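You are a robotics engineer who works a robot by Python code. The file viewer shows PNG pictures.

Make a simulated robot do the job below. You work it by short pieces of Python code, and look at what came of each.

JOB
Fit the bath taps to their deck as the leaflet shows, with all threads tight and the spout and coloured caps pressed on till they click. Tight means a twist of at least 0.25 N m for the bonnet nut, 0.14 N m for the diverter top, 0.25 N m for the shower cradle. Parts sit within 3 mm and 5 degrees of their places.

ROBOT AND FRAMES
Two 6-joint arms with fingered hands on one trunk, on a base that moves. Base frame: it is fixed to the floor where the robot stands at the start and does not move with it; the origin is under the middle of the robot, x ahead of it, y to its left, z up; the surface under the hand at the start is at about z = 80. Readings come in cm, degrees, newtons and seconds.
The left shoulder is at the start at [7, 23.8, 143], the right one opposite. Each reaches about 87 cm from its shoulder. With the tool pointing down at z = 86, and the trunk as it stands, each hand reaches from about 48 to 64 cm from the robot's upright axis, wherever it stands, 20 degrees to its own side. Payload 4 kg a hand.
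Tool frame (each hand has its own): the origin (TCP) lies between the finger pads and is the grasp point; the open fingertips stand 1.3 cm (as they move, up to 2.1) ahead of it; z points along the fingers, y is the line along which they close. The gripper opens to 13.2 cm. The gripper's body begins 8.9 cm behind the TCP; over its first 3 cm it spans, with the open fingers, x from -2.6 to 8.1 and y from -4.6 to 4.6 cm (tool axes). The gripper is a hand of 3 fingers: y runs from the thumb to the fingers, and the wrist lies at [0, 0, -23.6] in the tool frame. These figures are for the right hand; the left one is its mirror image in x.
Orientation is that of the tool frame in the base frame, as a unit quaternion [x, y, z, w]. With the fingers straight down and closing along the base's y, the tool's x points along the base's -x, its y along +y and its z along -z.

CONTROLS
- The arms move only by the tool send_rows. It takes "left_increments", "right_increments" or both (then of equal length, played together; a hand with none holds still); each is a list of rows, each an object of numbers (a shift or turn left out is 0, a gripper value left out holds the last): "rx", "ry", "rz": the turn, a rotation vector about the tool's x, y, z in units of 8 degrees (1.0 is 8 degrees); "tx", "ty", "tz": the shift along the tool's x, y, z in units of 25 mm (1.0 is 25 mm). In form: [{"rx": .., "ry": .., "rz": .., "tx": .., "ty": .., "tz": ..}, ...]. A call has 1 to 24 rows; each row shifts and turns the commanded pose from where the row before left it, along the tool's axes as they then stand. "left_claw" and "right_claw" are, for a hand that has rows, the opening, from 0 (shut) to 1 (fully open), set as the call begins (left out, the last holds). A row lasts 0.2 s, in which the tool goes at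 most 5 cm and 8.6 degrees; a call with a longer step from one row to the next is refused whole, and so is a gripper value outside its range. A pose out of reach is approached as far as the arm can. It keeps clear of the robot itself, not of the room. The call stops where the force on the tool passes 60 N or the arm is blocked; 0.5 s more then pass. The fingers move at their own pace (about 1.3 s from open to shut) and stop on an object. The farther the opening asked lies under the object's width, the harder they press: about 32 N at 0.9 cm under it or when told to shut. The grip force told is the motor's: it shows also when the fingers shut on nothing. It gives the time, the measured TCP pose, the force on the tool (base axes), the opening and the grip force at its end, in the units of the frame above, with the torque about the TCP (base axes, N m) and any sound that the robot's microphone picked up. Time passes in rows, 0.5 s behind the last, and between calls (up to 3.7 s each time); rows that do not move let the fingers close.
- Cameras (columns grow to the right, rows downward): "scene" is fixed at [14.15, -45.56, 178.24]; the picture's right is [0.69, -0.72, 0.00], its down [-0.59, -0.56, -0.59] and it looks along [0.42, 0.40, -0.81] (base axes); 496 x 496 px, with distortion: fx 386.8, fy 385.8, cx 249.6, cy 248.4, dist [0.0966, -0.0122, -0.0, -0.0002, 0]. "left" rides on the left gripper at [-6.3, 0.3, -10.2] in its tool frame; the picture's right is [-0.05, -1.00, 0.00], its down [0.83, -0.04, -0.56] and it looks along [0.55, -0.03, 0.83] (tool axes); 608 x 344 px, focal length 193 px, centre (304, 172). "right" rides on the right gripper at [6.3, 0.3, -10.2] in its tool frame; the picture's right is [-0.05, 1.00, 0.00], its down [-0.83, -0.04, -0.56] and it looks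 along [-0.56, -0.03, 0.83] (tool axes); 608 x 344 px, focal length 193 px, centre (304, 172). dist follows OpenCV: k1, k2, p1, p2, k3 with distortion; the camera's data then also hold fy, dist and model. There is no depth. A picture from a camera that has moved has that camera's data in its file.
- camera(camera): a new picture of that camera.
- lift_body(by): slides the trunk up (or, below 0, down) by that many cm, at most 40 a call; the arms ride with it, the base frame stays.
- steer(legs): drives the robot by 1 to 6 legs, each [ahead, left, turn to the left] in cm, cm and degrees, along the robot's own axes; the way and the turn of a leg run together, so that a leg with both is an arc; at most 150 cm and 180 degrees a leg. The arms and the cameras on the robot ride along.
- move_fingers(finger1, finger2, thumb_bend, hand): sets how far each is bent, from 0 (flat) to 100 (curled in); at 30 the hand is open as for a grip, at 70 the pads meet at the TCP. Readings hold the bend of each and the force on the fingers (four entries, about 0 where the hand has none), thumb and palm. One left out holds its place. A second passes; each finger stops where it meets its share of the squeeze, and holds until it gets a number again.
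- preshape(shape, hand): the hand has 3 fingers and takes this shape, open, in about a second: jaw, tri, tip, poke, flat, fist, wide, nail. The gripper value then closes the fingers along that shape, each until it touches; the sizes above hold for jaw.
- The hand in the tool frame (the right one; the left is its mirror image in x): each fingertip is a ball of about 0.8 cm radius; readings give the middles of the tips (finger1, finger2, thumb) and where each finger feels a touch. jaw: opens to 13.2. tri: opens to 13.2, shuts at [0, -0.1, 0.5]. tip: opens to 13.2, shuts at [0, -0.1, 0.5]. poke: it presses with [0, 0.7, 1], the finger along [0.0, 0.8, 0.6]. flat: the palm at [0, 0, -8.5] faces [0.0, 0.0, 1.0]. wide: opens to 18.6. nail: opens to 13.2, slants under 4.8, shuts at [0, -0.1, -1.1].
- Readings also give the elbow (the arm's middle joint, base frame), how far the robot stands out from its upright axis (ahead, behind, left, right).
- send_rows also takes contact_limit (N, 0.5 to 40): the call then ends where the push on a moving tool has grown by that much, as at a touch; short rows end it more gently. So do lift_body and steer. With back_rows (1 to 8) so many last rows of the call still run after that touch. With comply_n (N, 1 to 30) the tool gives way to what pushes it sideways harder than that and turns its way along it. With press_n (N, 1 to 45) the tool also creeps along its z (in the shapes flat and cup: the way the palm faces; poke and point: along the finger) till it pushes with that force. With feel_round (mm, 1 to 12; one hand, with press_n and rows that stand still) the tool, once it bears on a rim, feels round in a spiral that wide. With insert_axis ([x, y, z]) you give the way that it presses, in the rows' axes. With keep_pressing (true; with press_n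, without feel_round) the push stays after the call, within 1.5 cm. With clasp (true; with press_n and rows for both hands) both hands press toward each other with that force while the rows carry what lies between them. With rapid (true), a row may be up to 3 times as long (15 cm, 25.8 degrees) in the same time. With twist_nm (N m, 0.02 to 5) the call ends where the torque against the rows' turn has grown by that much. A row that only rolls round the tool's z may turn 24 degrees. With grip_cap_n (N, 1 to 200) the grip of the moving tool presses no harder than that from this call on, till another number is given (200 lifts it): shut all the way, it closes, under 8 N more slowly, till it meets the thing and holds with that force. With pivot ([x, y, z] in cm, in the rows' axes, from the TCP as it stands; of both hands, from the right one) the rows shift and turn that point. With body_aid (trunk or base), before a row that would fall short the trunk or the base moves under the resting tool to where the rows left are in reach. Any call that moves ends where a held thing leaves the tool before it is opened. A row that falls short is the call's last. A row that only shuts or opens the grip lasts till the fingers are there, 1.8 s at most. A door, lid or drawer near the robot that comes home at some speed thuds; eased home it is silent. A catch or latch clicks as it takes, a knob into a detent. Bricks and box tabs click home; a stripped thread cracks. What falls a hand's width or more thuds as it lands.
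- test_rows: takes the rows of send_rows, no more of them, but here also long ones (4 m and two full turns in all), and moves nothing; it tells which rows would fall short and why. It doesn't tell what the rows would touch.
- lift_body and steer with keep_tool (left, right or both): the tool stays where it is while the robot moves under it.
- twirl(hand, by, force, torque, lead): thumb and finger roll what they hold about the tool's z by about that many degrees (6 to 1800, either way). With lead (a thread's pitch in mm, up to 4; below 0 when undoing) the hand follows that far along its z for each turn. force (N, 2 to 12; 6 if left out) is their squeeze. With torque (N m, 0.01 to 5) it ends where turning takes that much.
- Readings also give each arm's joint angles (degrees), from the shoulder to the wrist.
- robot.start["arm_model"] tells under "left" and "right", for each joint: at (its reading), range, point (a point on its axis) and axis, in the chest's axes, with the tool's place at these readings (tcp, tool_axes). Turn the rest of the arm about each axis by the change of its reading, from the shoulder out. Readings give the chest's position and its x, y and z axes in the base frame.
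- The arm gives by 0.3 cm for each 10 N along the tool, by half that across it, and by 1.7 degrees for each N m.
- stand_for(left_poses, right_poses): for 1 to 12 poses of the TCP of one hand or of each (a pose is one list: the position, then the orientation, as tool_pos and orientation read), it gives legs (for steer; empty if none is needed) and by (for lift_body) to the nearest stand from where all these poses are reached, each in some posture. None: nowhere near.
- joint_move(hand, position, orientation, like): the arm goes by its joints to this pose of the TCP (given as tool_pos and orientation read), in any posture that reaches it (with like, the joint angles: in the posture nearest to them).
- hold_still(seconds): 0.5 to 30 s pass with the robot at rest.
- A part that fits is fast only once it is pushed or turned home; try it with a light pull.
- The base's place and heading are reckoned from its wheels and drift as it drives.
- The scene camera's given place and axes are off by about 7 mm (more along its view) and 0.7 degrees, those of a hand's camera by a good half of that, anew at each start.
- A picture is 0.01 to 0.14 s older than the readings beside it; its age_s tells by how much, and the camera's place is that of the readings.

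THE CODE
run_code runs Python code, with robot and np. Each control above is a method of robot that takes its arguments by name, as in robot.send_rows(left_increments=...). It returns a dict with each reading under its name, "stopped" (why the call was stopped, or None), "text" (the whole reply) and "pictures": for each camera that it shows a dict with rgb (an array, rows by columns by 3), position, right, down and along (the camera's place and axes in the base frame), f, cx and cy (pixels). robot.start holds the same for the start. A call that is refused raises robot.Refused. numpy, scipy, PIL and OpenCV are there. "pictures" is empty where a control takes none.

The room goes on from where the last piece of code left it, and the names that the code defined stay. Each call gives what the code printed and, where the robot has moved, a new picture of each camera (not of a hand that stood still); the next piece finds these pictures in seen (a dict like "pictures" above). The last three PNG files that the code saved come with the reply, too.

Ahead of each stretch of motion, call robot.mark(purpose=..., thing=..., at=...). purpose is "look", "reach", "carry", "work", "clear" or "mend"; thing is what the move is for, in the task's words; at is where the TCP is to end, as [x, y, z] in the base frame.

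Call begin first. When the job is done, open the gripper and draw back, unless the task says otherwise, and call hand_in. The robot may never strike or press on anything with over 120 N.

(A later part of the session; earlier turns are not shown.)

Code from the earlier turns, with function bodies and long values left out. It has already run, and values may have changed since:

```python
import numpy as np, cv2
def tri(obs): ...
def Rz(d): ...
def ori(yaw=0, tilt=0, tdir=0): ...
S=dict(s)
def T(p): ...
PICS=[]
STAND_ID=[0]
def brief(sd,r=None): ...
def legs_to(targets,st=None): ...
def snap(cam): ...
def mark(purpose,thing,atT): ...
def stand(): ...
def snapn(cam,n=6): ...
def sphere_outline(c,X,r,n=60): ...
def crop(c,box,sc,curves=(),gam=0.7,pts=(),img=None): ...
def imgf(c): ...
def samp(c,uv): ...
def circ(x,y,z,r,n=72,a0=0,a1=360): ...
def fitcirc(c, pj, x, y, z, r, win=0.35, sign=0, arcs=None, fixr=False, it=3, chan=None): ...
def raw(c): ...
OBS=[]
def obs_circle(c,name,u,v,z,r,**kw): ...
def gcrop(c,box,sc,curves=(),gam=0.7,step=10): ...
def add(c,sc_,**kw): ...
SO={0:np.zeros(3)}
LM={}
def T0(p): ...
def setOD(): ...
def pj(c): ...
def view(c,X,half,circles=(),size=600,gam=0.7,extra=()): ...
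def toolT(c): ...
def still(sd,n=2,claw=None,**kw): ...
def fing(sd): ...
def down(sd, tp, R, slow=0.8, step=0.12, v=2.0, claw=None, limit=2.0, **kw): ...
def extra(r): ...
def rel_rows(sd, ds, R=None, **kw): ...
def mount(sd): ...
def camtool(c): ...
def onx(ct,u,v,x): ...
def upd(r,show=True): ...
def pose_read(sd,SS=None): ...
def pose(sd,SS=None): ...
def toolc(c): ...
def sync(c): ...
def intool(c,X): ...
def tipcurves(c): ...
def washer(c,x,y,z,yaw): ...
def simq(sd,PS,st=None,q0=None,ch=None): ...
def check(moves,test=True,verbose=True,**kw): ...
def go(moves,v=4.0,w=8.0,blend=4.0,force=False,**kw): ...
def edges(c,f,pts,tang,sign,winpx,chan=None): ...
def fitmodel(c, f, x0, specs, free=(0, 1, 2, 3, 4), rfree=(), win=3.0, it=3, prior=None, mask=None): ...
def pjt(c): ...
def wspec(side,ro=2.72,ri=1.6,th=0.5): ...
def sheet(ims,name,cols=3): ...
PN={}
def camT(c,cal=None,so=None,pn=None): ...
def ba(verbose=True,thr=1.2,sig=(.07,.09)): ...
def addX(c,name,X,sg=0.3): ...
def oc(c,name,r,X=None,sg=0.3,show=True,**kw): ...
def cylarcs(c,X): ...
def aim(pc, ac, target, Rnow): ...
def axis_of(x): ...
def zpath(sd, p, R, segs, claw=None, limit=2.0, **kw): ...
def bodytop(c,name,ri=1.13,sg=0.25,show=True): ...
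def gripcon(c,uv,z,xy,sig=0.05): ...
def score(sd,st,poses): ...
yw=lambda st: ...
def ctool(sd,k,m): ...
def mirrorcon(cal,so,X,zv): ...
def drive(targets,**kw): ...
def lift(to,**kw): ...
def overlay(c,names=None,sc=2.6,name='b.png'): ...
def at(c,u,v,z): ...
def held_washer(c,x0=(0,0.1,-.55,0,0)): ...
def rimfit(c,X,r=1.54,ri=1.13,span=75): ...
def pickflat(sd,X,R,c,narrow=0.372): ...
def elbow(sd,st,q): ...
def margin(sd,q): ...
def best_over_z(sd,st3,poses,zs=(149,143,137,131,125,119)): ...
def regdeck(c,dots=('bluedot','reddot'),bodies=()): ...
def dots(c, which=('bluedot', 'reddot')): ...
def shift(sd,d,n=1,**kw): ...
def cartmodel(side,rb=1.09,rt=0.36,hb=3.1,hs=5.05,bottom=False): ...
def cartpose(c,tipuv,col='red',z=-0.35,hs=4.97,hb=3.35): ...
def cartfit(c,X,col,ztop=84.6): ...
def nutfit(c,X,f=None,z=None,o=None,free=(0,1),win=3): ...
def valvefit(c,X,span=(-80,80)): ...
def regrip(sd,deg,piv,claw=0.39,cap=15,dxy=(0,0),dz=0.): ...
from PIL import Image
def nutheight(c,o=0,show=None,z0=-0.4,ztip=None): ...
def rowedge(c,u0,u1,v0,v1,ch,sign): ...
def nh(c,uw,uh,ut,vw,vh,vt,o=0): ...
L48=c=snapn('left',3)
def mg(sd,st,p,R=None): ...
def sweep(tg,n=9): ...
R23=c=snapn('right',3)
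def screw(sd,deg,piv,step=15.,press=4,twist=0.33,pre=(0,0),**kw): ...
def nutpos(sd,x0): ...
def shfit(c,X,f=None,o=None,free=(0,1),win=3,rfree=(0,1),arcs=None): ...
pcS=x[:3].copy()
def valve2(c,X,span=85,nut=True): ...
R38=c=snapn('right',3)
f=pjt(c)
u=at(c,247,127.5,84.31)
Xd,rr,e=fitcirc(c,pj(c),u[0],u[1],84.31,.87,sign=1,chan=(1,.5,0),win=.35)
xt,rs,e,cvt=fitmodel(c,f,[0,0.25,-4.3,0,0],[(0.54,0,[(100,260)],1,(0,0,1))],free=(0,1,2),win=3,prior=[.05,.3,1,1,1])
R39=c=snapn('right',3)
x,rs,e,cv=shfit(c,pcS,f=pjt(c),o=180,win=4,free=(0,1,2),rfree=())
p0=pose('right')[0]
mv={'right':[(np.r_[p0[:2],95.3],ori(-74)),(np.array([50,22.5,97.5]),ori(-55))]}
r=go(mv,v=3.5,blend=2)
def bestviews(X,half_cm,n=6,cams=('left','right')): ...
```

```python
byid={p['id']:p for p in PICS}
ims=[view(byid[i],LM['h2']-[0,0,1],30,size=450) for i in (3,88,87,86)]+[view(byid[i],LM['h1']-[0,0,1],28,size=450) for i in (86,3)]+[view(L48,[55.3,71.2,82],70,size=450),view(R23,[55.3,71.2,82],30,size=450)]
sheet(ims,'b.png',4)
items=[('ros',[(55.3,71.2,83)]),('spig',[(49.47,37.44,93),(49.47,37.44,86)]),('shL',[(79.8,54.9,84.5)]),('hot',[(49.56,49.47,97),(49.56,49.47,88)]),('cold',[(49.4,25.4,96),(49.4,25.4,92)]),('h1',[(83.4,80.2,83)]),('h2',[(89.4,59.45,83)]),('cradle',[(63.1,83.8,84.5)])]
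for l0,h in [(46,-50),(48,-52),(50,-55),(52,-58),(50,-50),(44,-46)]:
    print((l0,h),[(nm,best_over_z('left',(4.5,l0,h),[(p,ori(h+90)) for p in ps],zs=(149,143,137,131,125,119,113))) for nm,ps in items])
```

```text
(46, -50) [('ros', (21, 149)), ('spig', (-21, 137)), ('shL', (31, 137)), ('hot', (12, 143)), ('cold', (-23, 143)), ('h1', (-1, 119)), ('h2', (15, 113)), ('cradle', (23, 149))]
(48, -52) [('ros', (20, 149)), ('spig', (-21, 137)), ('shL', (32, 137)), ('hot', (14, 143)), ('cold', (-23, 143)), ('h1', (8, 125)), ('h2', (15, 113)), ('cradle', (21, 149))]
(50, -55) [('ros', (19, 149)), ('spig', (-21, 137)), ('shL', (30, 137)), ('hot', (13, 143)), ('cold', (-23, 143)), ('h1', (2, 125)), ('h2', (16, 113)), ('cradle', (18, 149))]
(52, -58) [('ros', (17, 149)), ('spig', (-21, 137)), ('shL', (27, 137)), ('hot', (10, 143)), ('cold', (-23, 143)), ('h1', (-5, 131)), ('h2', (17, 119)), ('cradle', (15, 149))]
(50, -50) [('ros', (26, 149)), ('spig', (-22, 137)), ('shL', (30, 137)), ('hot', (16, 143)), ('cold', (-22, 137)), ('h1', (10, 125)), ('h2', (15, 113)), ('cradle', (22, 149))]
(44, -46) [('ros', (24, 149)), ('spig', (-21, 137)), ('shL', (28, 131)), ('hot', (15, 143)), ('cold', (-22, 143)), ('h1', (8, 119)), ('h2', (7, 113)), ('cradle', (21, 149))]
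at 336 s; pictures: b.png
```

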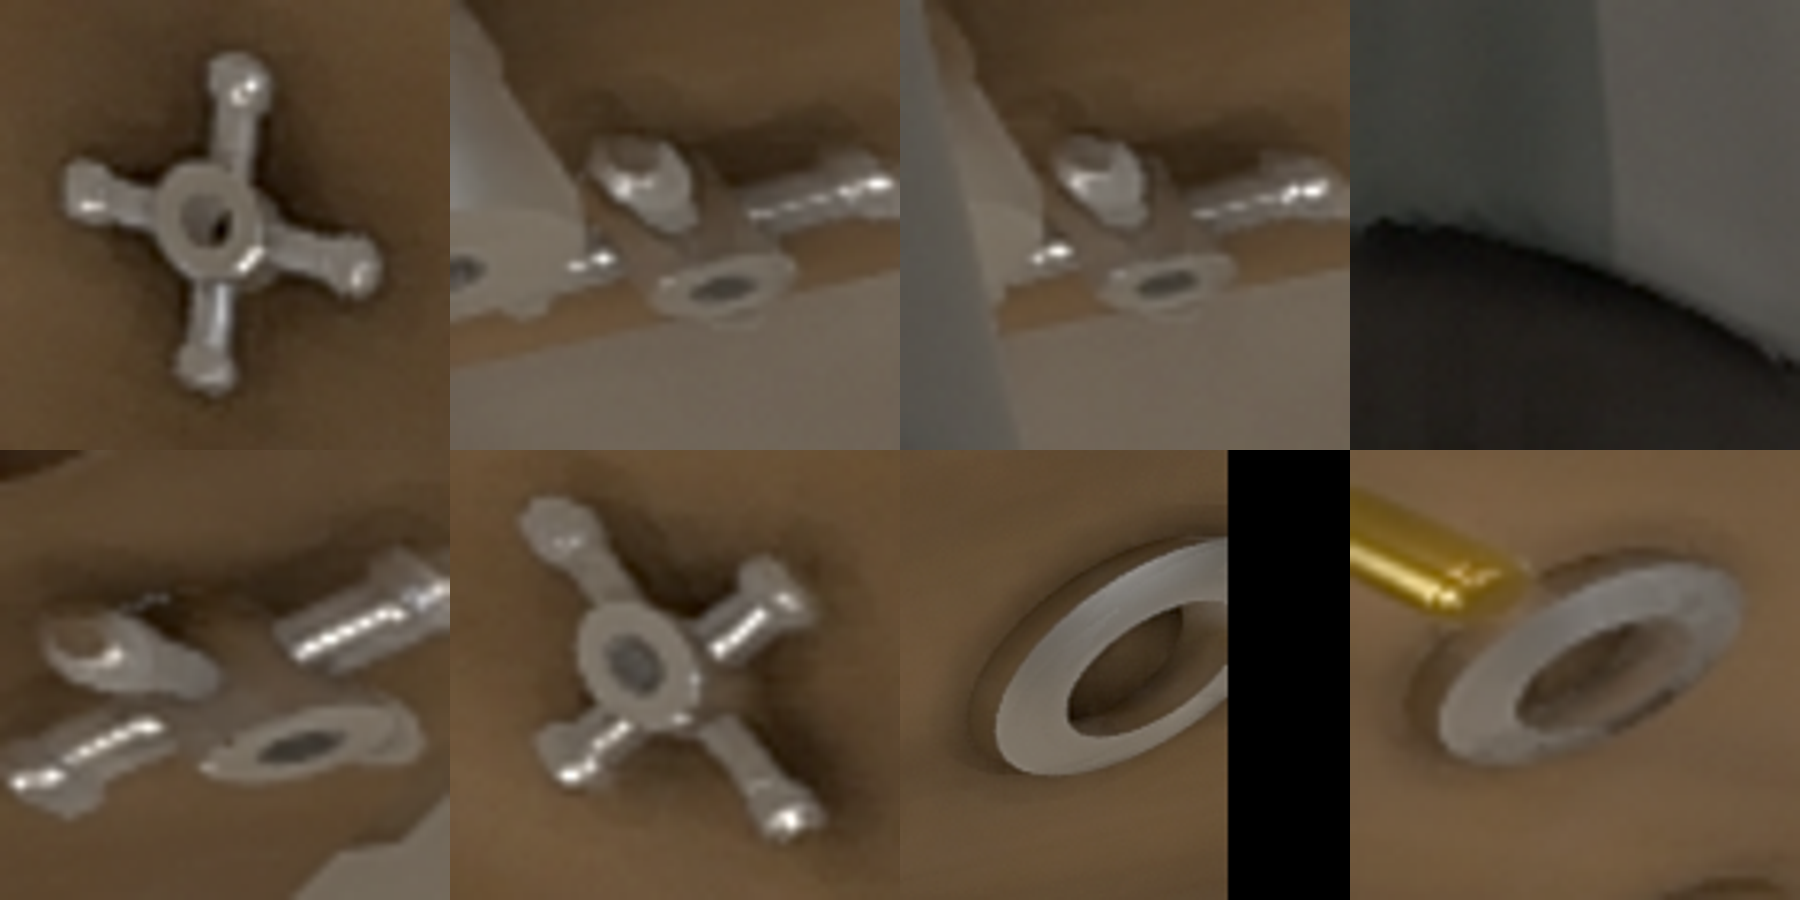

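```python
for l0,h in [(44,-44),(46,-46),(46,-50),(48,-48),(48,-52),(50,-50),(50,-55),(52,-54)]:
    print((l0,h),[(nm,best_over_z('left',(4.5,l0,h),[(p,ori(h-60)) for p in ps],zs=(149,143,137,131,125,119,113))) for nm,ps in items])
```

```text
(44, -44) [('ros', (27, 149)), ('spig', (13, 149)), ('shL', (27, 131)), ('hot', (25, 149)), ('cold', (-1, 149)), ('h1', (7, 119)), ('h2', (1, 113)), ('cradle', (21, 149))]
(46, -46) [('ros', (26, 149)), ('spig', (13, 149)), ('shL', (28, 137)), ('hot', (25, 149)), ('cold', (-1, 149)), ('h1', (8, 119)), ('h2', (8, 113)), ('cradle', (26, 149))]
(46, -50) [('ros', (21, 149)), ('spig', (18, 149)), ('shL', (31, 137)), ('hot', (23, 149)), ('cold', (4, 149)), ('h1', (-1, 119)), ('h2', (15, 113)), ('cradle', (23, 149))]
(48, -48) [('ros', (26, 149)), ('spig', (13, 149)), ('shL', (29, 137)), ('hot', (25, 149)), ('cold', (0, 149)), ('h1', (8, 125)), ('h2', (12, 113)), ('cradle', (24, 149))]
(48, -52) [('ros', (20, 149)), ('spig', (17, 149)), ('shL', (32, 137)), ('hot', (23, 149)), ('cold', (5, 149)), ('h1', (8, 125)), ('h2', (15, 113)), ('cradle', (21, 149))]
(50, -50) [('ros', (26, 149)), ('spig', (13, 149)), ('shL', (30, 137)), ('hot', (25, 149)), ('cold', (1, 149)), ('h1', (10, 125)), ('h2', (15, 113)), ('cradle', (22, 149))]
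(50, -55) [('ros', (19, 149)), ('spig', (19, 149)), ('shL', (30, 137)), ('hot', (23, 149)), ('cold', (7, 149)), ('h1', (2, 125)), ('h2', (16, 113)), ('cradle', (18, 149))]
(52, -54) [('ros', (23, 149)), ('spig', (15, 149)), ('shL', (33, 137)), ('hot', (25, 149)), ('cold', (4, 149)), ('h1', (2, 125)), ('h2', (15, 113)), ('cradle', (18, 149))]
at 336 s; pictures: none, as the robot has not moved
```

```python
def sweep(tgs):
    st=stand(); legs=legs_to(tgs); pts={'Lel':T(S['left_elbow']),'Rel':T(S['right_elbow']),'L':pose('left')[0],'R':pose('right')[0]}
    loc={k:Rz(-st[2])@(np.array(v)-[st[0],st[1],0]) for k,v in pts.items()}
    p=np.array([st[0],st[1],0.]); h=st[2]; out={k:[] for k in loc}; out['base']=[]
    for leg in legs:
        for i in range(80):
            p=p+Rz(h+leg[2]/160)@np.array([leg[0],leg[1],0])/80; h+=leg[2]/80
            for k in loc: out[k].append(p+Rz(h)@loc[k])
            out['base'].append(p.copy())
    for k in out:
        a=np.array(out[k]); print(k,'loc',loc.get(k,np.zeros(3)).round(0),'f',a[:,0].min().round(1),a[:,0].max().round(1),'l',a[:,1].min().round(1),a[:,1].max().round(1),'end',a[-1].round(1))
tg=[(3.8,34,-42),(4.4,49,-51)]
sweep(tg)
```

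```text
Lel loc [ -1.  49. 128.] f -24.2 42.2 l 60.4 80.4 end [ 42.2  80.4 127.8]
Rel loc [  8. -25. 114.] f -10.0 24.6 l 1.2 27.2 end [-10.   27.2 114.1]
L loc [28. 39. 96.] f 5.5 52.3 l 43.8 68.7 end [52.3 51.3 96.1]
R loc [ 39. -25.  97.] f 9.5 50.0 l -10.3 21.6 end [ 9.5  3.3 97.5]
base loc [0. 0. 0.] f 1.5 4.4 l 20.2 49.0 end [ 4.4 49.   0. ]
at 336 s; pictures: none, as the robot has not moved
```

```python
mark('reach','rosette',[55.3,71.2,86])
r=lift(149); r=drive(tg)
L52=c=snapn('left',3); C9=snapn('scene',2)
ims=[]; dots(c); ba(verbose=False); print(stand()); brief('left')
overlay(c)
bv=bestviews([55.3,71.2,82],3); print([(round(a),i) for a,z,i in bv][:16])
```

```text
chest 148.79 stop: None
stand [  4.79  49.02 -52.43 148.71] stop: None
112 bluedot [43.1  20.8  84.32] d [-0.32 -0.18] r 1.01 e 0.024
112 reddot [44.66 48.82 84.32] d [ 0.01 -0.02] r 0.88 e 0.006
(np.float64(4.828607849883119), np.float64(52.21522683916037), np.float64(-50.301866698675646), 148.71)
t=342.0 left T [52.95 54.93 99.28] yaw 110.0 tilt 0.4 F [-1.48 -0.31  0.2 ] M [-0.02 -0.01 -0.01] w 5.85 g 0.0 q [-31.3, 52.9, 0.0, 120.8, 43.4, -79.5, -85.1] stop: None
[(17, 20), (17, 19), (17, 18), (18, 13), (18, 14), (18, 10), (18, 21), (18, 17), (18, 15), (18, 9), (19, 22), (19, 16), (19, 12), (20, 73), (20, 74), (22, 72)]
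at 342 s; pictures: scene, right, left, b.png
```

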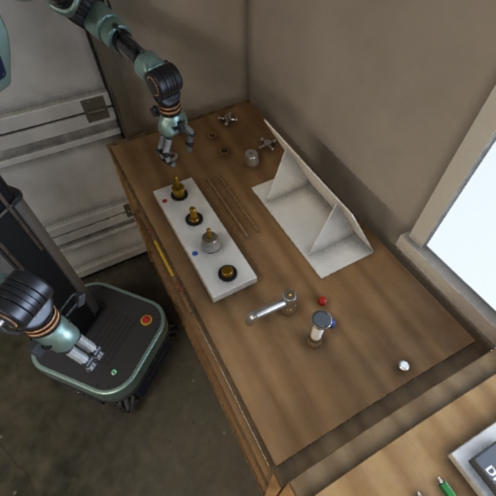

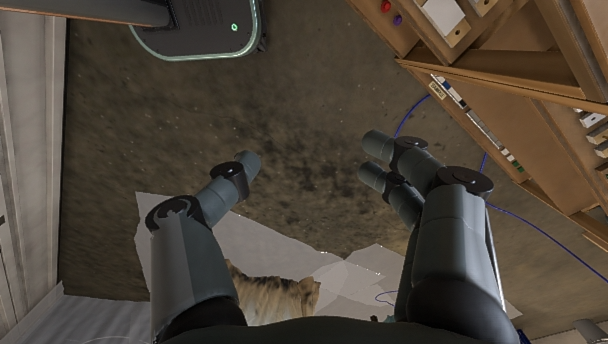

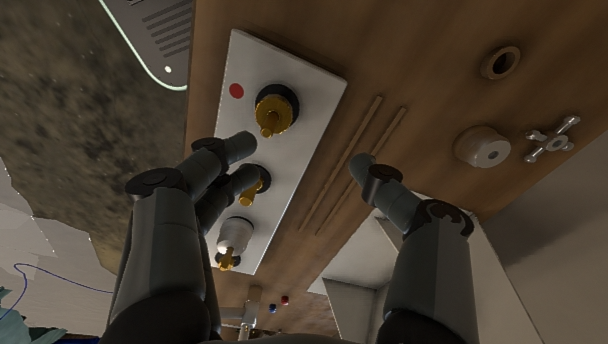

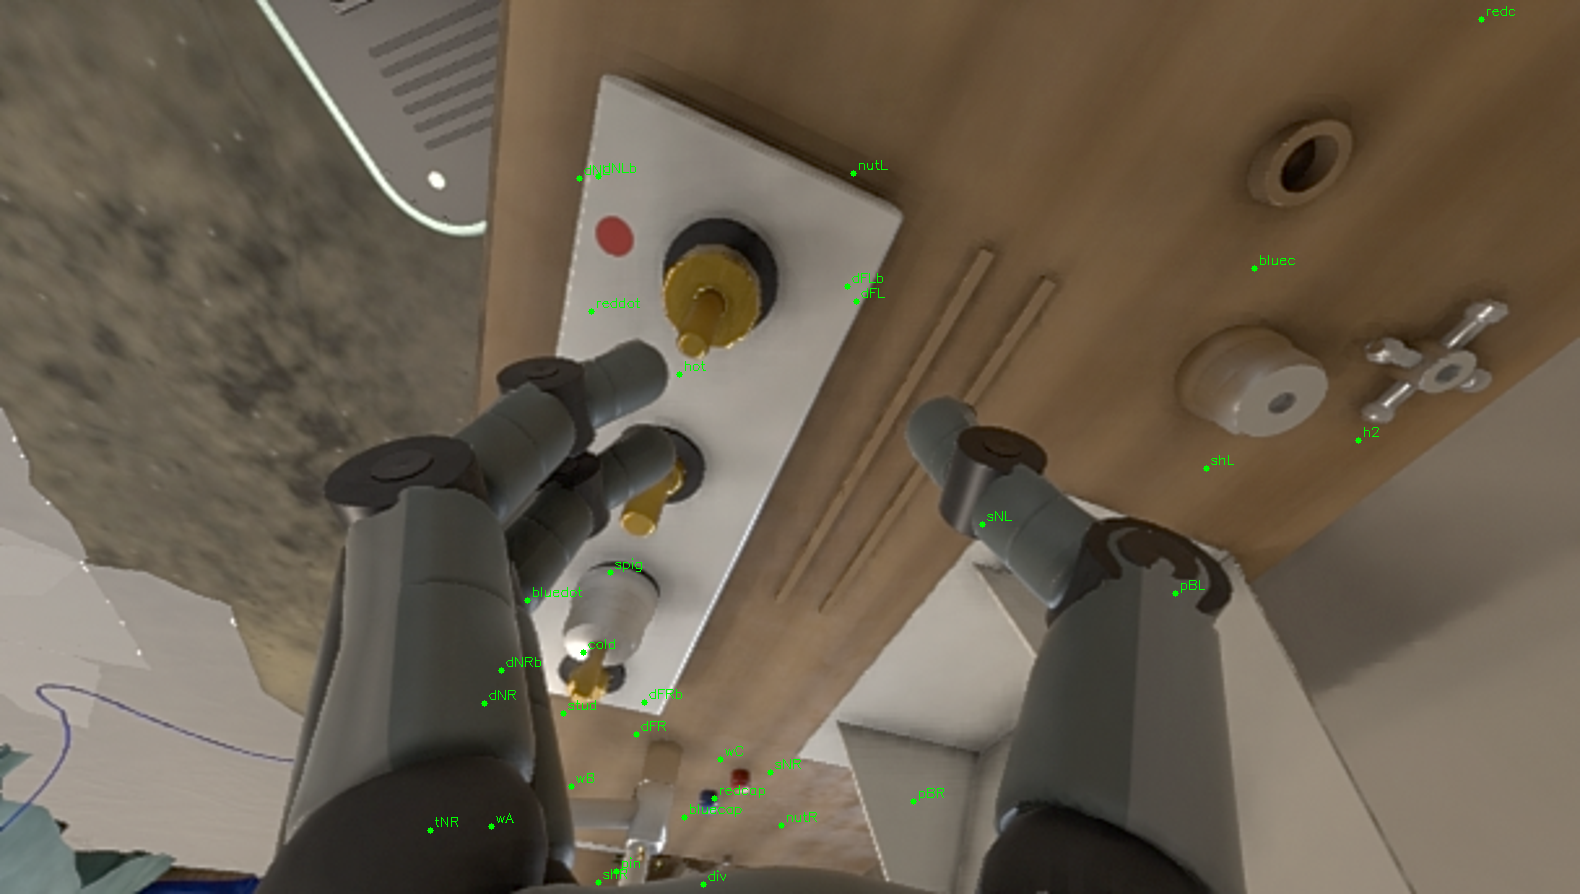

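```python
OBS[:]=[o for o in OBS if not (o[0]==c['id'] and o[1]=='bluedot')]
k=STAND_ID[0]; SO[k]=SO[k-1].copy(); PN.pop(c['id'],None); setOD()
sheet([gcrop(c,(470,125,520,175),9),gcrop(c,(535,120,580,165),10),gcrop(c,(215,15,260,60),10),gcrop(c,(325,60,370,105),10),gcrop(c,(225,250,270,295),10),gcrop(c,(225,180,270,225),10)],'b.png',3)
```

```text
at 342 s; pictures: b.png
```

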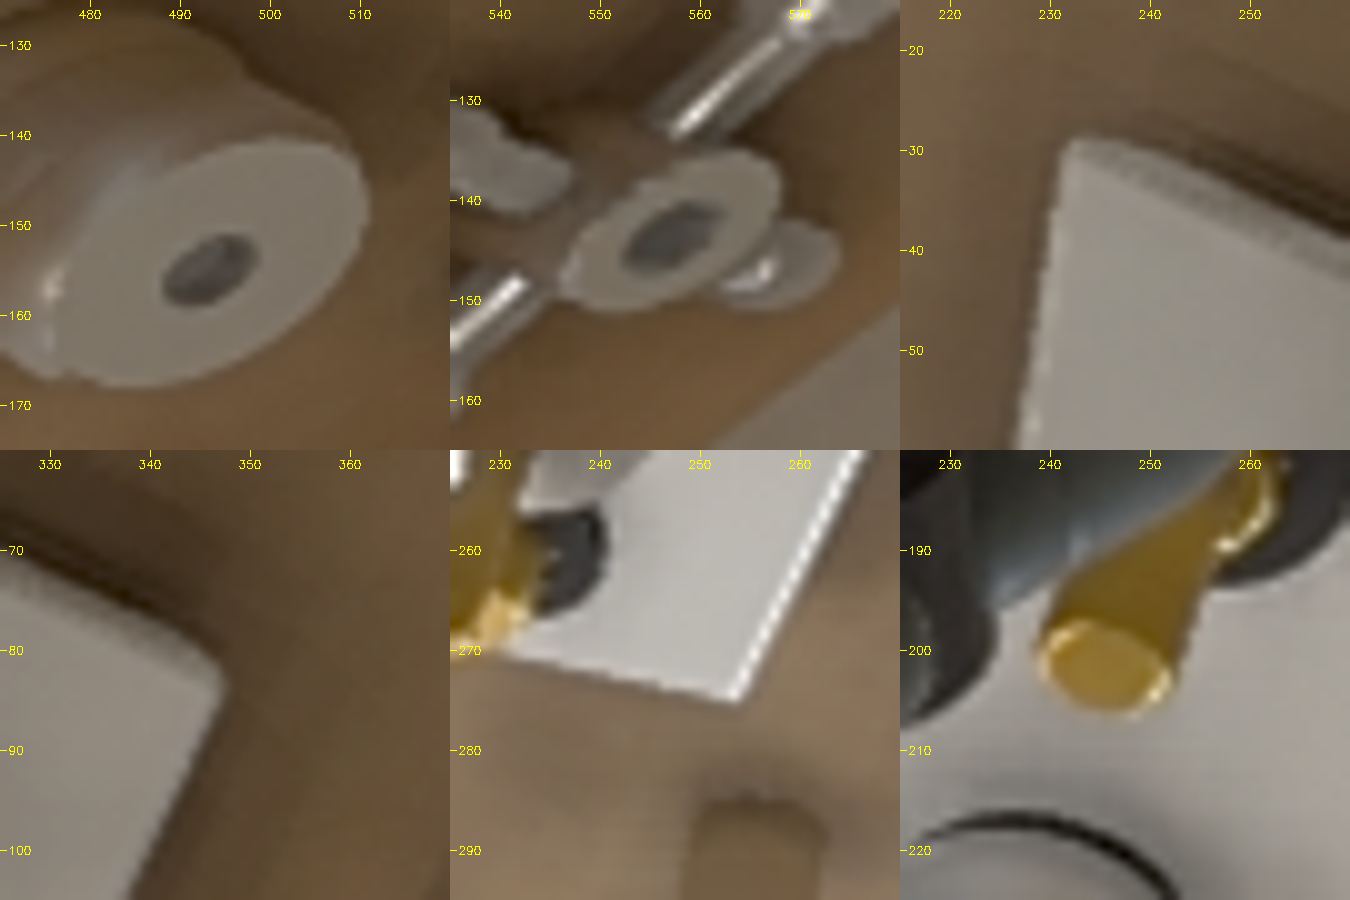

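```python
add(c,1,shL=(493.3,155.0),h2=(557.2,143.4),dFR=(253.9,275.2),spig=(245.6,201.6))
ba(verbose=False); print(stand()); brief('left'); print(LM['h2'],LM['shL'],LM['bluedot'],LM['reddot'])
ims=[view(byid[i],[55.3,71.2,82],60,size=450) for i in (20,13,10,9,22,73,74,72)]
sheet(ims,'b.png',4)
```

```text
(np.float64(4.481355887934578), np.float64(49.11358983487144), np.float64(-51.662147920691076), 148.71)
t=342.0 left T [52.65 50.68 99.28] yaw 108.6 tilt 0.4 F [-1.49 -0.27  0.2 ] M [-0.02 -0.01 -0.01] w 5.85 g 0.0 q [-31.3, 52.9, 0.0, 120.8, 43.4, -79.5, -85.1] stop: None
[89.46 59.44 83.33] [79.83 54.73 85.43] [44.17 25.47 84.32] [44.35 49.47 84.32]
at 342 s; pictures: b.png
```

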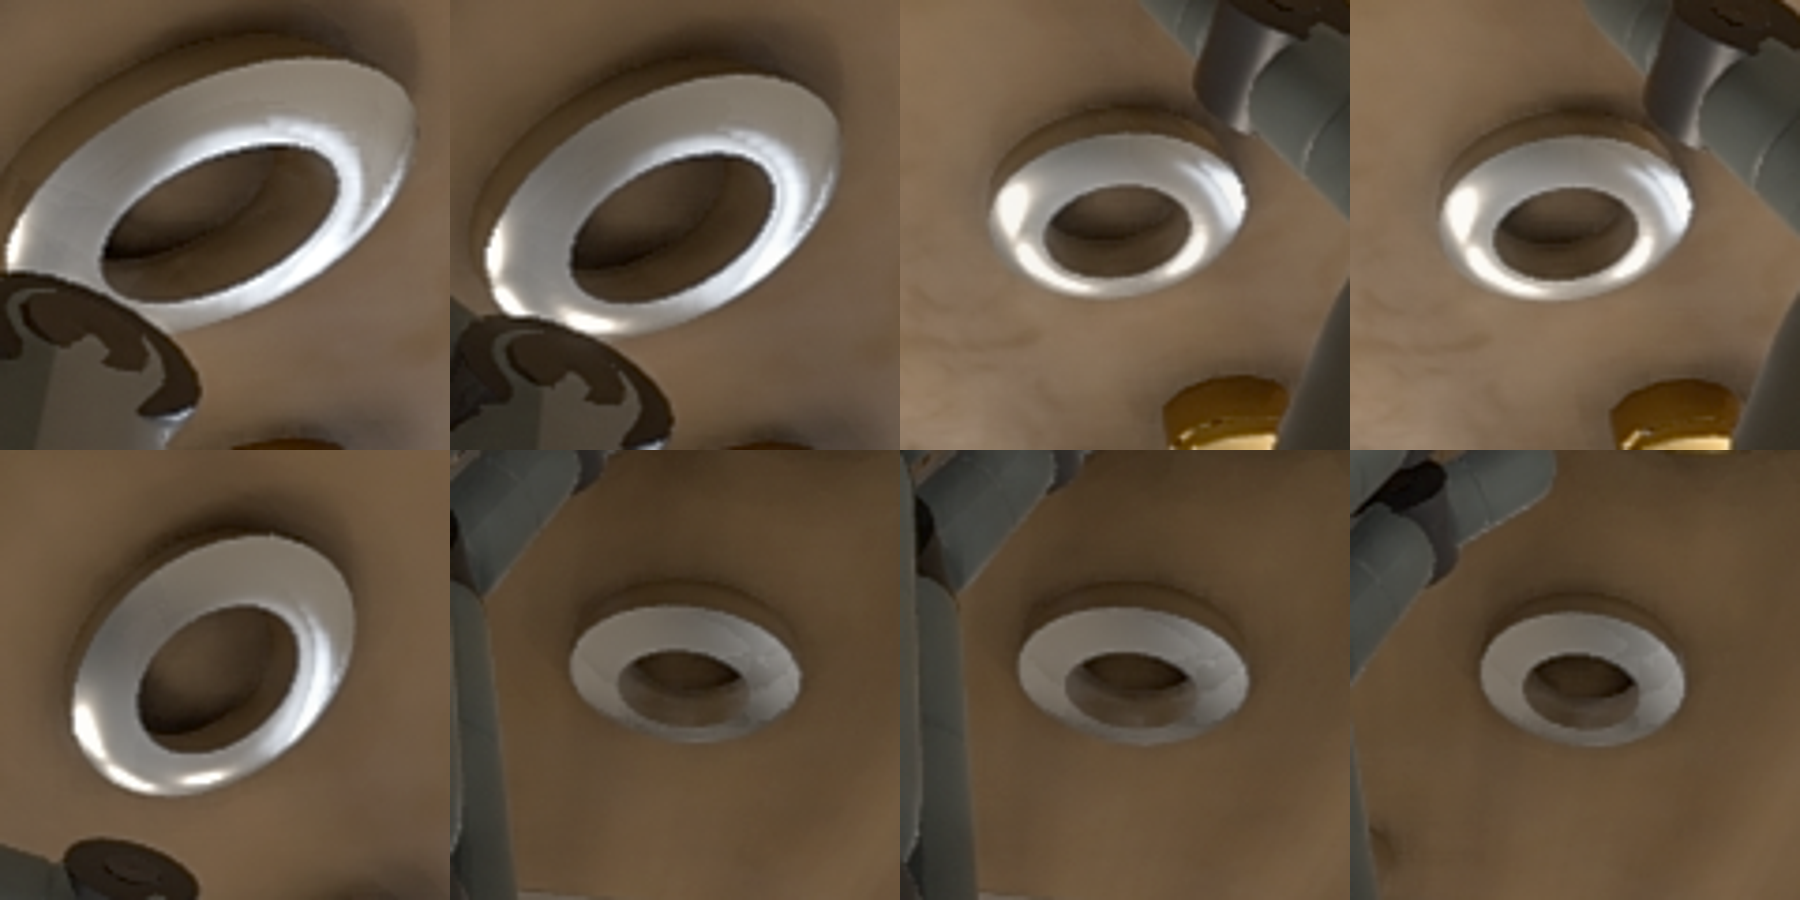

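```python
def circz(ids,X,r,z,arcs=[(0,356)],win=4):
    obs=[];ims=[]
    for i in ids:
        cc=byid[i]; x,rs,e,cv=fitmodel(cc,pj(cc),[X[0],X[1],z,0,0],[(r,0,arcs,0)],free=(0,1),rfree=(0,),win=win)
        print(i,x[:3],rs,round(e,2)); uv=pj(cc)(x[:3])[0]; obs.append((camT(cc),uv[0],uv[1])); ims.append(view(cc,x[:3],45,extra=cv,size=400))
    print('->',tri(obs)); return ims
ims=circz([9,22,73,72],[55.3,71.2],2.7,82.0)+circz([9,22,73,72],[55.3,71.2],1.55,82.45)
sheet(ims,'b.png',4)
```

```text
9 [55.09 71.45 82.  ] [2.83] 0.29
22 [55.02 71.5  82.  ] [2.86] 0.09
73 [55.05 71.18 82.  ] [2.87] 0.15
72 [55.05 71.4  82.  ] [2.9] 0.11
-> (array([55.05, 71.41, 81.92]), [np.float64(0.037990505663429174), np.float64(0.028954131201265366), np.float64(0.05871820756548687), np.float64(0.05517449471123515)])
9 [55.07 71.57 82.45] [1.64] 0.1
22 [54.97 71.56 82.45] [1.63] 0.07
73 [55.05 70.97 82.45] [1.62] 0.06
72 [55.05 71.24 82.45] [1.63] 0.08
-> (array([55.03, 71.4 , 82.27]), [np.float64(0.03960363944428794), np.float64(0.03398486254173399), np.float64(0.0648095619804885), np.float64(0.058195066932917885)])
at 342 s; pictures: b.png
```

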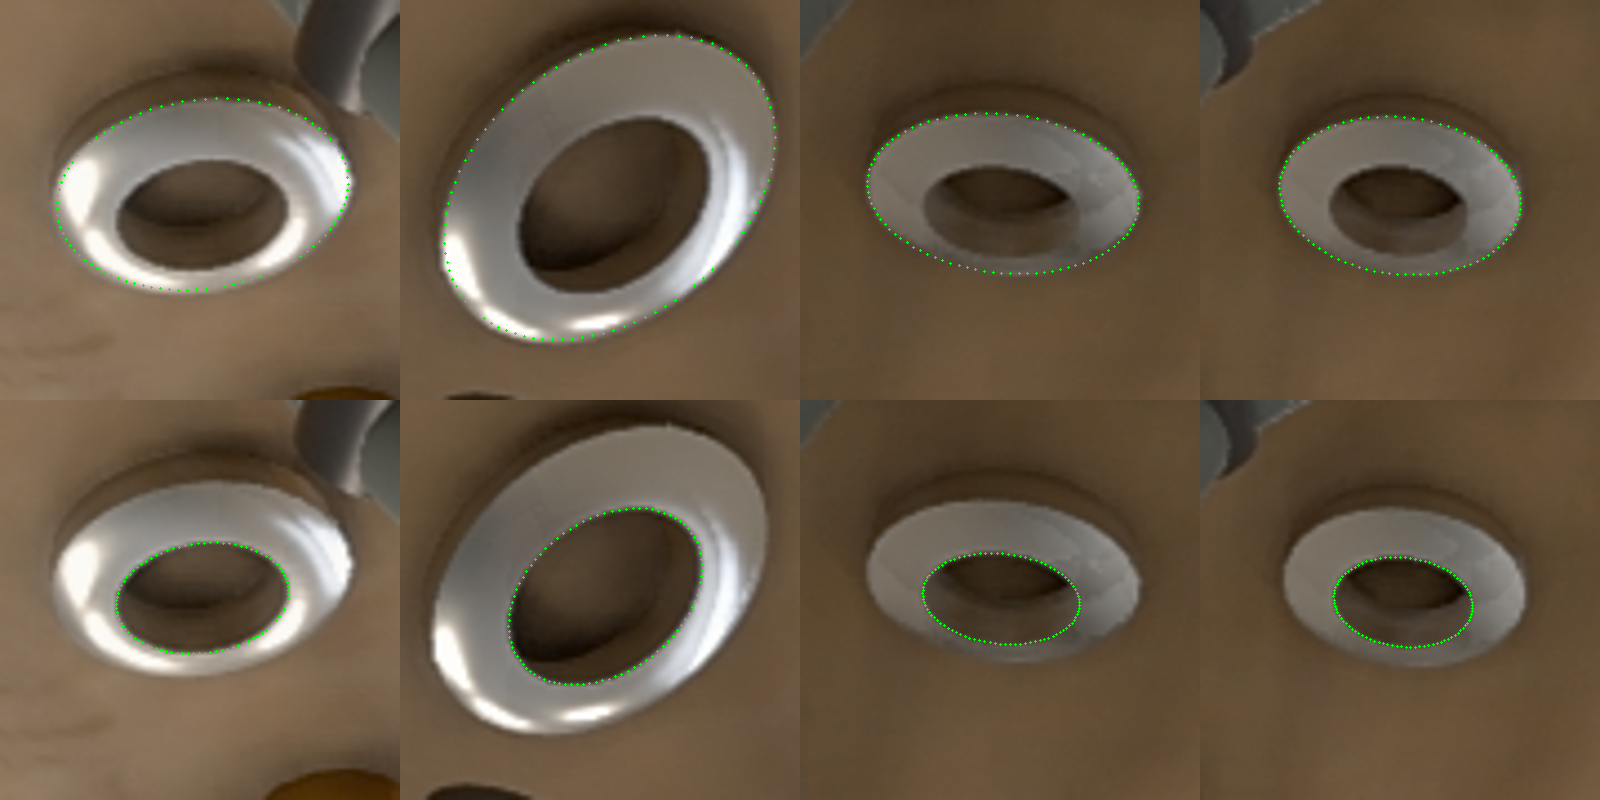

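```python
ROS=np.array([55.04,71.4,82.27]); Rr=ori(100)
mark('reach','rosette',[55.04,71.4,81.3])
r=upd(robot.preshape(shape='nail',hand='left'))
mv={'left':[(np.array([54.5,66,91.]),Rr),(np.array([55.04,71.4,84.8]),Rr)]}
check(mv)
r=go(mv,claw=0.445,v=3.5,pad=1)
L53=c=snapn('left',3); fing('left')
def rosfit(c,X,f=None,free=(0,1),arcs=[(0,356)],win=4,sg=1):
    f=f or pj(c)
    return fitmodel(c,f,[*X,0,0],[(1.645,0,[(0,356)],0),(2.88,-0.35*sg,arcs,0)],free=free,win=win)
x,rs,e,cv=rosfit(c,ROS); print(x,e,intool(c,x[:3]))
Image.fromarray(gcrop(c,(220,80,390,230),6,cv)).save('b.png')
```

```text
left 8 rows, ik 0.02 dq 11 end [ -47.   53.    0.   86.   56.  -40. -123.] min [ -55.   53.    0.   86.   43.  -80. -123.] max [-31.  69.   0. 121.  56. -40. -85.] elbow l 81.0 84.0 z 133.0
t=345.3 left T [55.2  71.37 84.8 ] yaw 100.1 tilt 0.1 F [ 0.15 -0.48 -0.7 ] M [0.   0.02 0.  ] w 5.86 g 0.0 q [-47.7, 53.2, 0.0, 86.3, 56.8, -40.1, -122.8] stop: None
  tips [[-1.2, 3.76, -0.4], [1.24, 3.68, -0.28], [0.05, -3.8, -0.51]] ff [0.0, 0.0, 0.1, 0.0, 0.0, 0.0] bend [54.0, 54.0, 42.0]
[55.21 71.38 82.27  0.    0.  ] 0.13937703093811687 [ 0.   -0.06  2.56]
at 345 s; pictures: scene, left, b.png
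```

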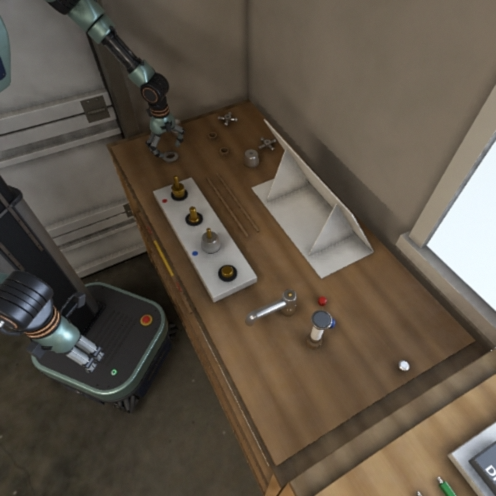

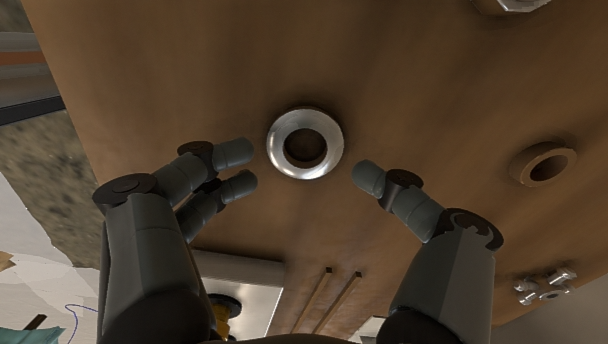

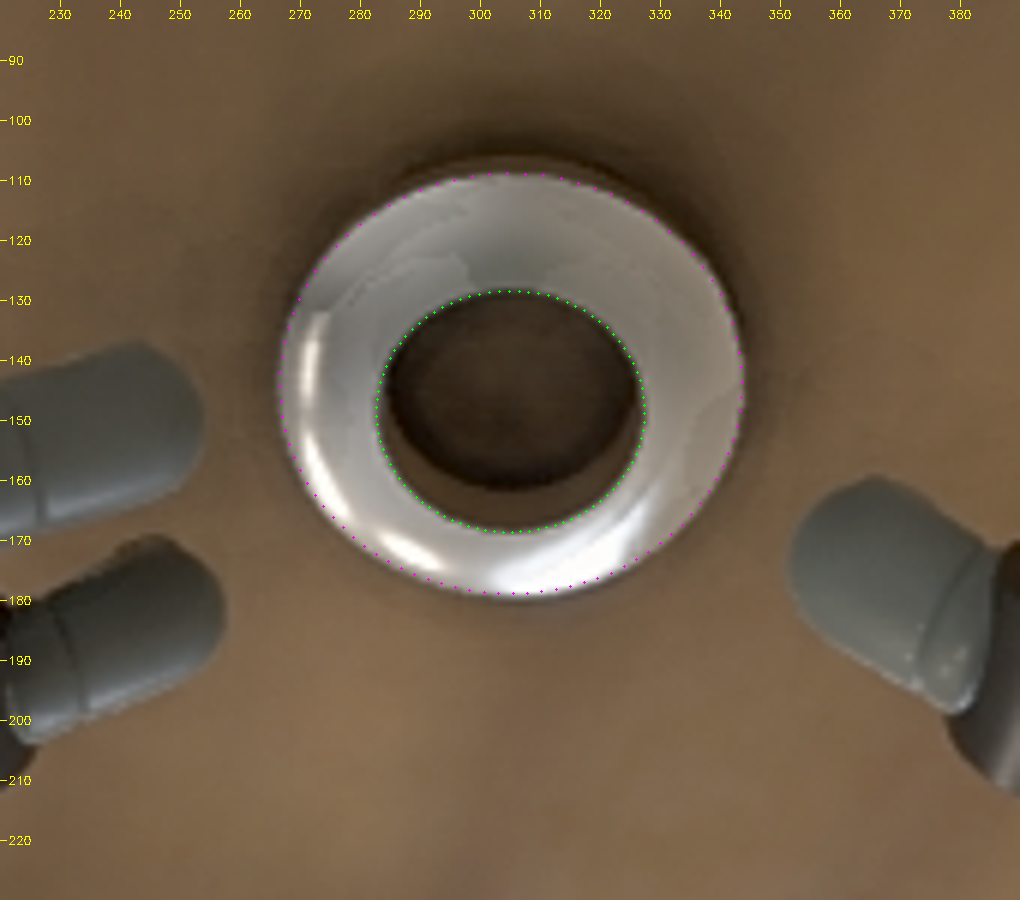

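```python
sync(c); X=x[:3].copy(); sd='left'
r=down(sd,np.r_[X[:2],81.0]-0.05*Rr[:,1],Rr,slow=0.9,v=1.2,limit=2.5,claw=0.475); fing(sd)
L54=c=snapn('left',2)
x,rs,e,cv=rosfit(c,X); print(x,e,intool(c,x[:3]))
Image.fromarray(gcrop(c,(200,90,410,250),5,cv)).save('b.png')
```

```text
t=347.3 left T [55.16 71.48 82.  ] yaw 99.6 tilt 0.2 F [-0.03 -0.22  0.7 ] M [-0.    0.01  0.01] w 6.28 g 0.0 q [-41.4, 46.9, 0.0, 79.3, 55.2, -41.9, -130.4] stop: stopped in row 6 (left hand): the force on the tool changed by as much as was asked; the commanded pose now lies on the row's line, as far along as the tool got
  tips [[-1.17, 3.89, -0.08], [1.17, 3.89, -0.1], [-0.01, -3.99, -0.28]] ff [0.3, 0.0, 0.0, 0.0, 0.0, 0.0] bend [52.0, 52.0, 42.0]
[55.25 71.41 82.27  0.    0.  ] 0.4586647247905386 [ 0.13 -0.01 -0.07]
at 347 s; pictures: scene, left, b.png
```

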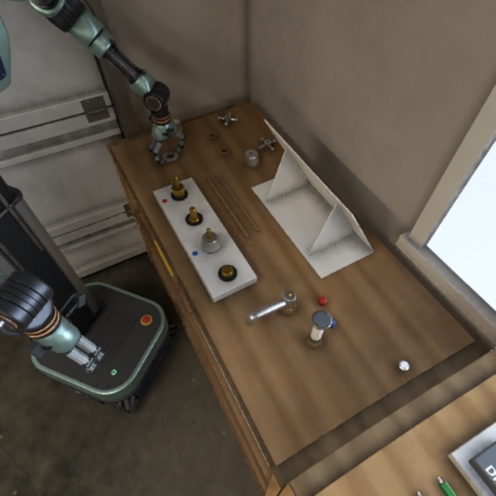

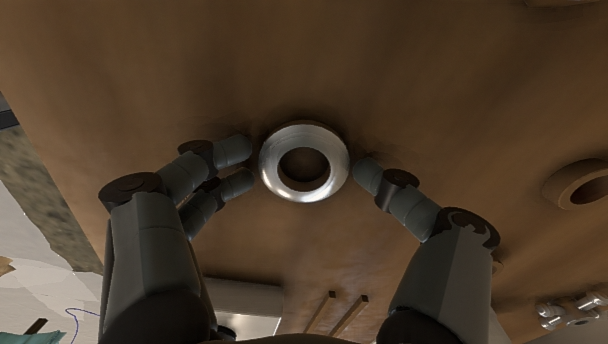

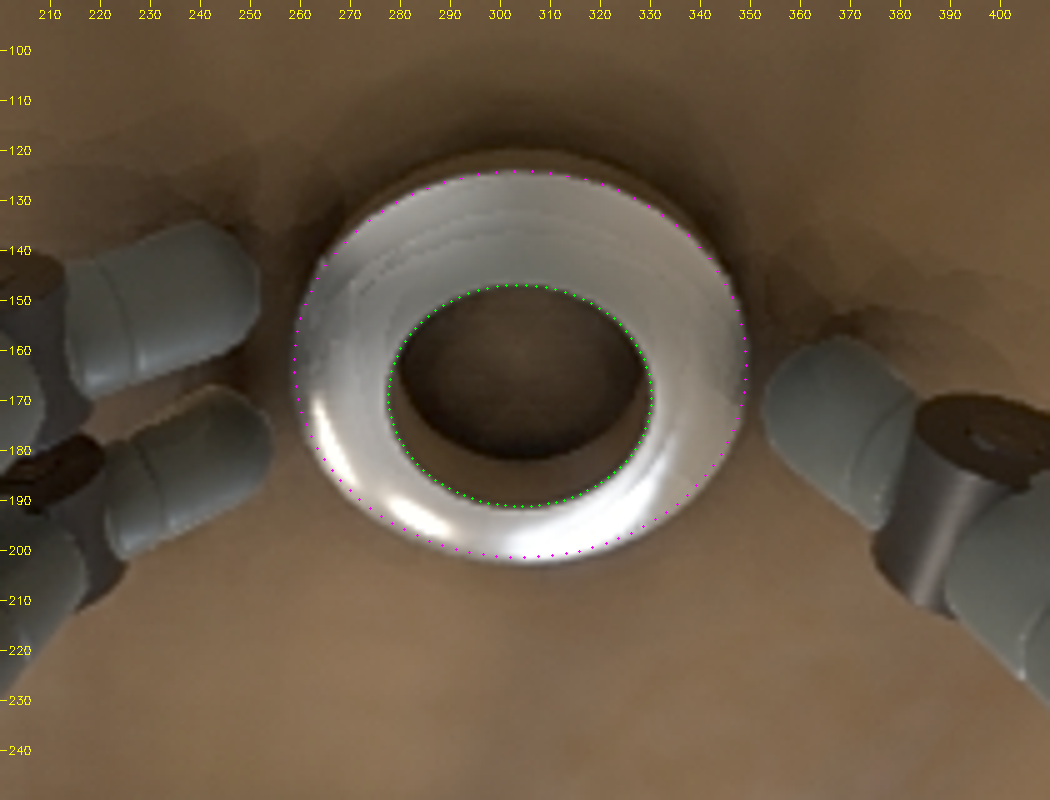

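```python
r=rel_rows(sd,[(0,0,0.0),(0,0,0)],left_claw=0.40,grip_cap_n=8); fing(sd)
r=still(sd,6,press_n=8); fing(sd); print(r[sd+'_mean force'])
r=still(sd,2,claw=0,press_n=7,grip_cap_n=6); fing(sd)
L55=c=snapn(sd,3)
x,rs,e,cv=rosfit(c,[0,0,-0.7],f=pjt(c),free=(0,1,2),sg=-1); print(x,e)
Image.fromarray(gcrop(c,(200,90,410,250),5,cv)).save('b.png')
```

```text
t=349.2 left T [55.14 71.48 82.03] yaw 99.6 tilt 0.2 F [-0.18  0.89  1.2 ] M [-0.02  0.03 -0.01] w 5.27 g 3.8 q [-41.5, 46.9, 0.0, 79.4, 55.1, -41.8, -130.2] stop: None
  > left_touch: [[-1.02, 2.65, -0.13], [1.11, 2.8, -0.11], [0.07, -2.84, -0.18]]
  tips [[-1.2, 3.21, -0.73], [1.17, 3.27, -0.74], [-0.01, -3.3, -0.77]] ff [0.5, 1.0, 0.0, 0.1, 1.3, 0.1] bend [58.0, 58.0, 42.0]
t=350.9 left T [55.14 71.42 81.47] yaw 99.6 tilt 0.2 F [-2.22 -0.62  1.3 ] M [ 0.02 -0.02 -0.01] w 5.16 g 0.9 q [-40.1, 45.7, 0.0, 77.9, 54.9, -42.1, -131.6] stop: None
  > left_touch: [[-0.85, 2.7, -0.81], [1.06, 2.77, -0.79], [0.11, -2.79, -0.75]]
  tips [[-1.19, 3.29, -0.8], [1.21, 3.45, -0.79], [-0.03, -3.47, -0.86]] ff [0.9, 1.8, 0.0, 0.0, 1.8, 0.0] bend [57.0, 57.0, 42.0]
[-0.03, 0.28, 2.54]
t=352.9 left T [55.04 71.32 81.19] yaw 99.7 tilt 0.1 F [-0.68  1.46  4.9 ] M [ 0.01  0.   -0.01] w 5.08 g 6.0 q [-39.4, 45.0, 0.0, 76.9, 54.7, -42.0, -132.5] stop: None
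  > left_touch: [[-0.86, 2.62, -1.01], [1.15, 2.84, -0.75], [0.1, -2.79, -0.82]]
  tips [[-1.19, 3.23, -0.98], [1.16, 3.39, -0.9], [0.04, -3.39, -0.97]] ff [2.8, 3.9, 0.0, 0.1, 6.2, 0.0] bend [59.0, 57.0, 42.0]
[ 0.09  0.08 -1.08  0.    0.  ] 0.13154574940596697
at 353 s; pictures: scene, left, b.png
```

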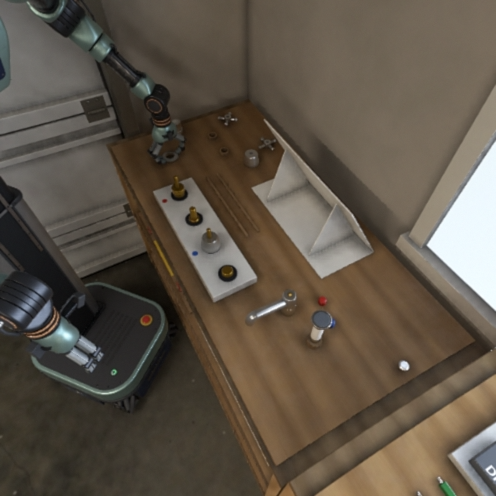

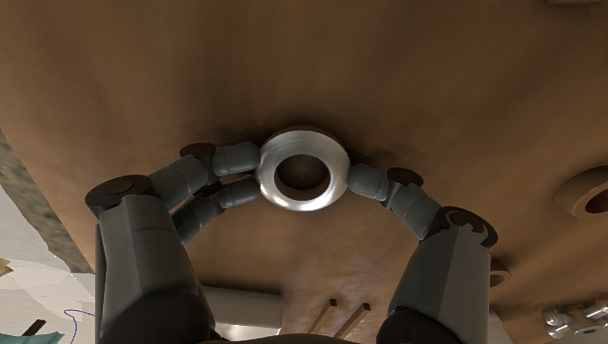

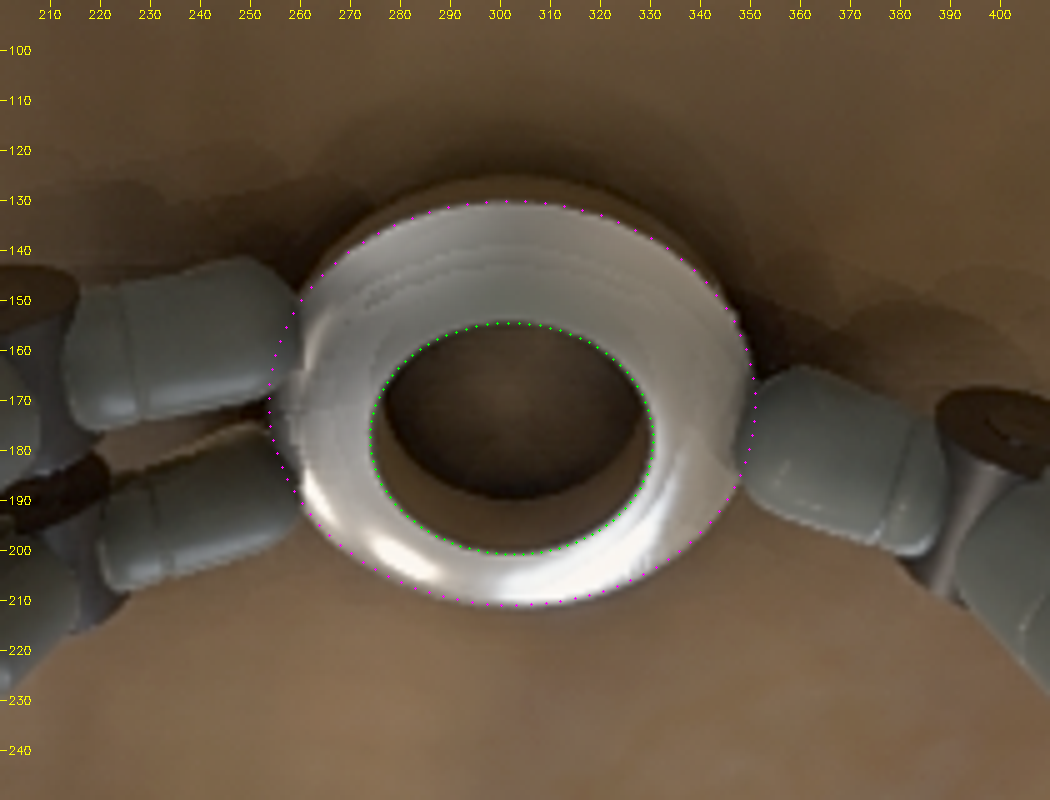

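```python
SP=np.array([LM['spig'][0],LM['spig'][1],0]); print(SP)
mark('carry','rosette',SP+[0,0,84.75])
r=rel_rows(sd,[(0,0,0.2),(0,0,0.3),(0,0,0.5),(0,-0.1,0.8),(0,-0.3,0.8)],grip_cap_n=7); fing(sd)
L56=c=snapn(sd,3)
x,rs,e,cv=rosfit(c,[0.09,0.08,-1.0],f=pjt(c),free=(0,1,2,3,4),sg=-1); print(x,e)
Image.fromarray(gcrop(c,(200,90,410,250),5,cv)).save('b.png')
```

```text
[49.48 37.44  0.  ]
t=354.3 left T [55.19 71.03 83.6 ] yaw 99.7 tilt 0.2 F [-0.2  -1.33 -2.  ] M [0.01 0.   0.03] w 5.07 g 7.2 q [-44.2, 49.8, 0.0, 83.5, 55.2, -41.8, -126.0] stop: None
  > left_touch: [[-0.9, 2.57, -0.94], [1.08, 2.68, -0.76], [0.06, -2.85, -0.76]]
  tips [[-1.19, 3.23, -0.98], [1.29, 3.37, -0.72], [0.01, -3.56, -0.78]] ff [2.7, 2.7, 0.0, 0.0, 5.1, 0.0] bend [59.0, 57.0, 42.0]
[ 0.11  0.06 -0.91 -1.3  -1.84] 0.16811893564606897
at 354 s; pictures: scene, left, b.png
```

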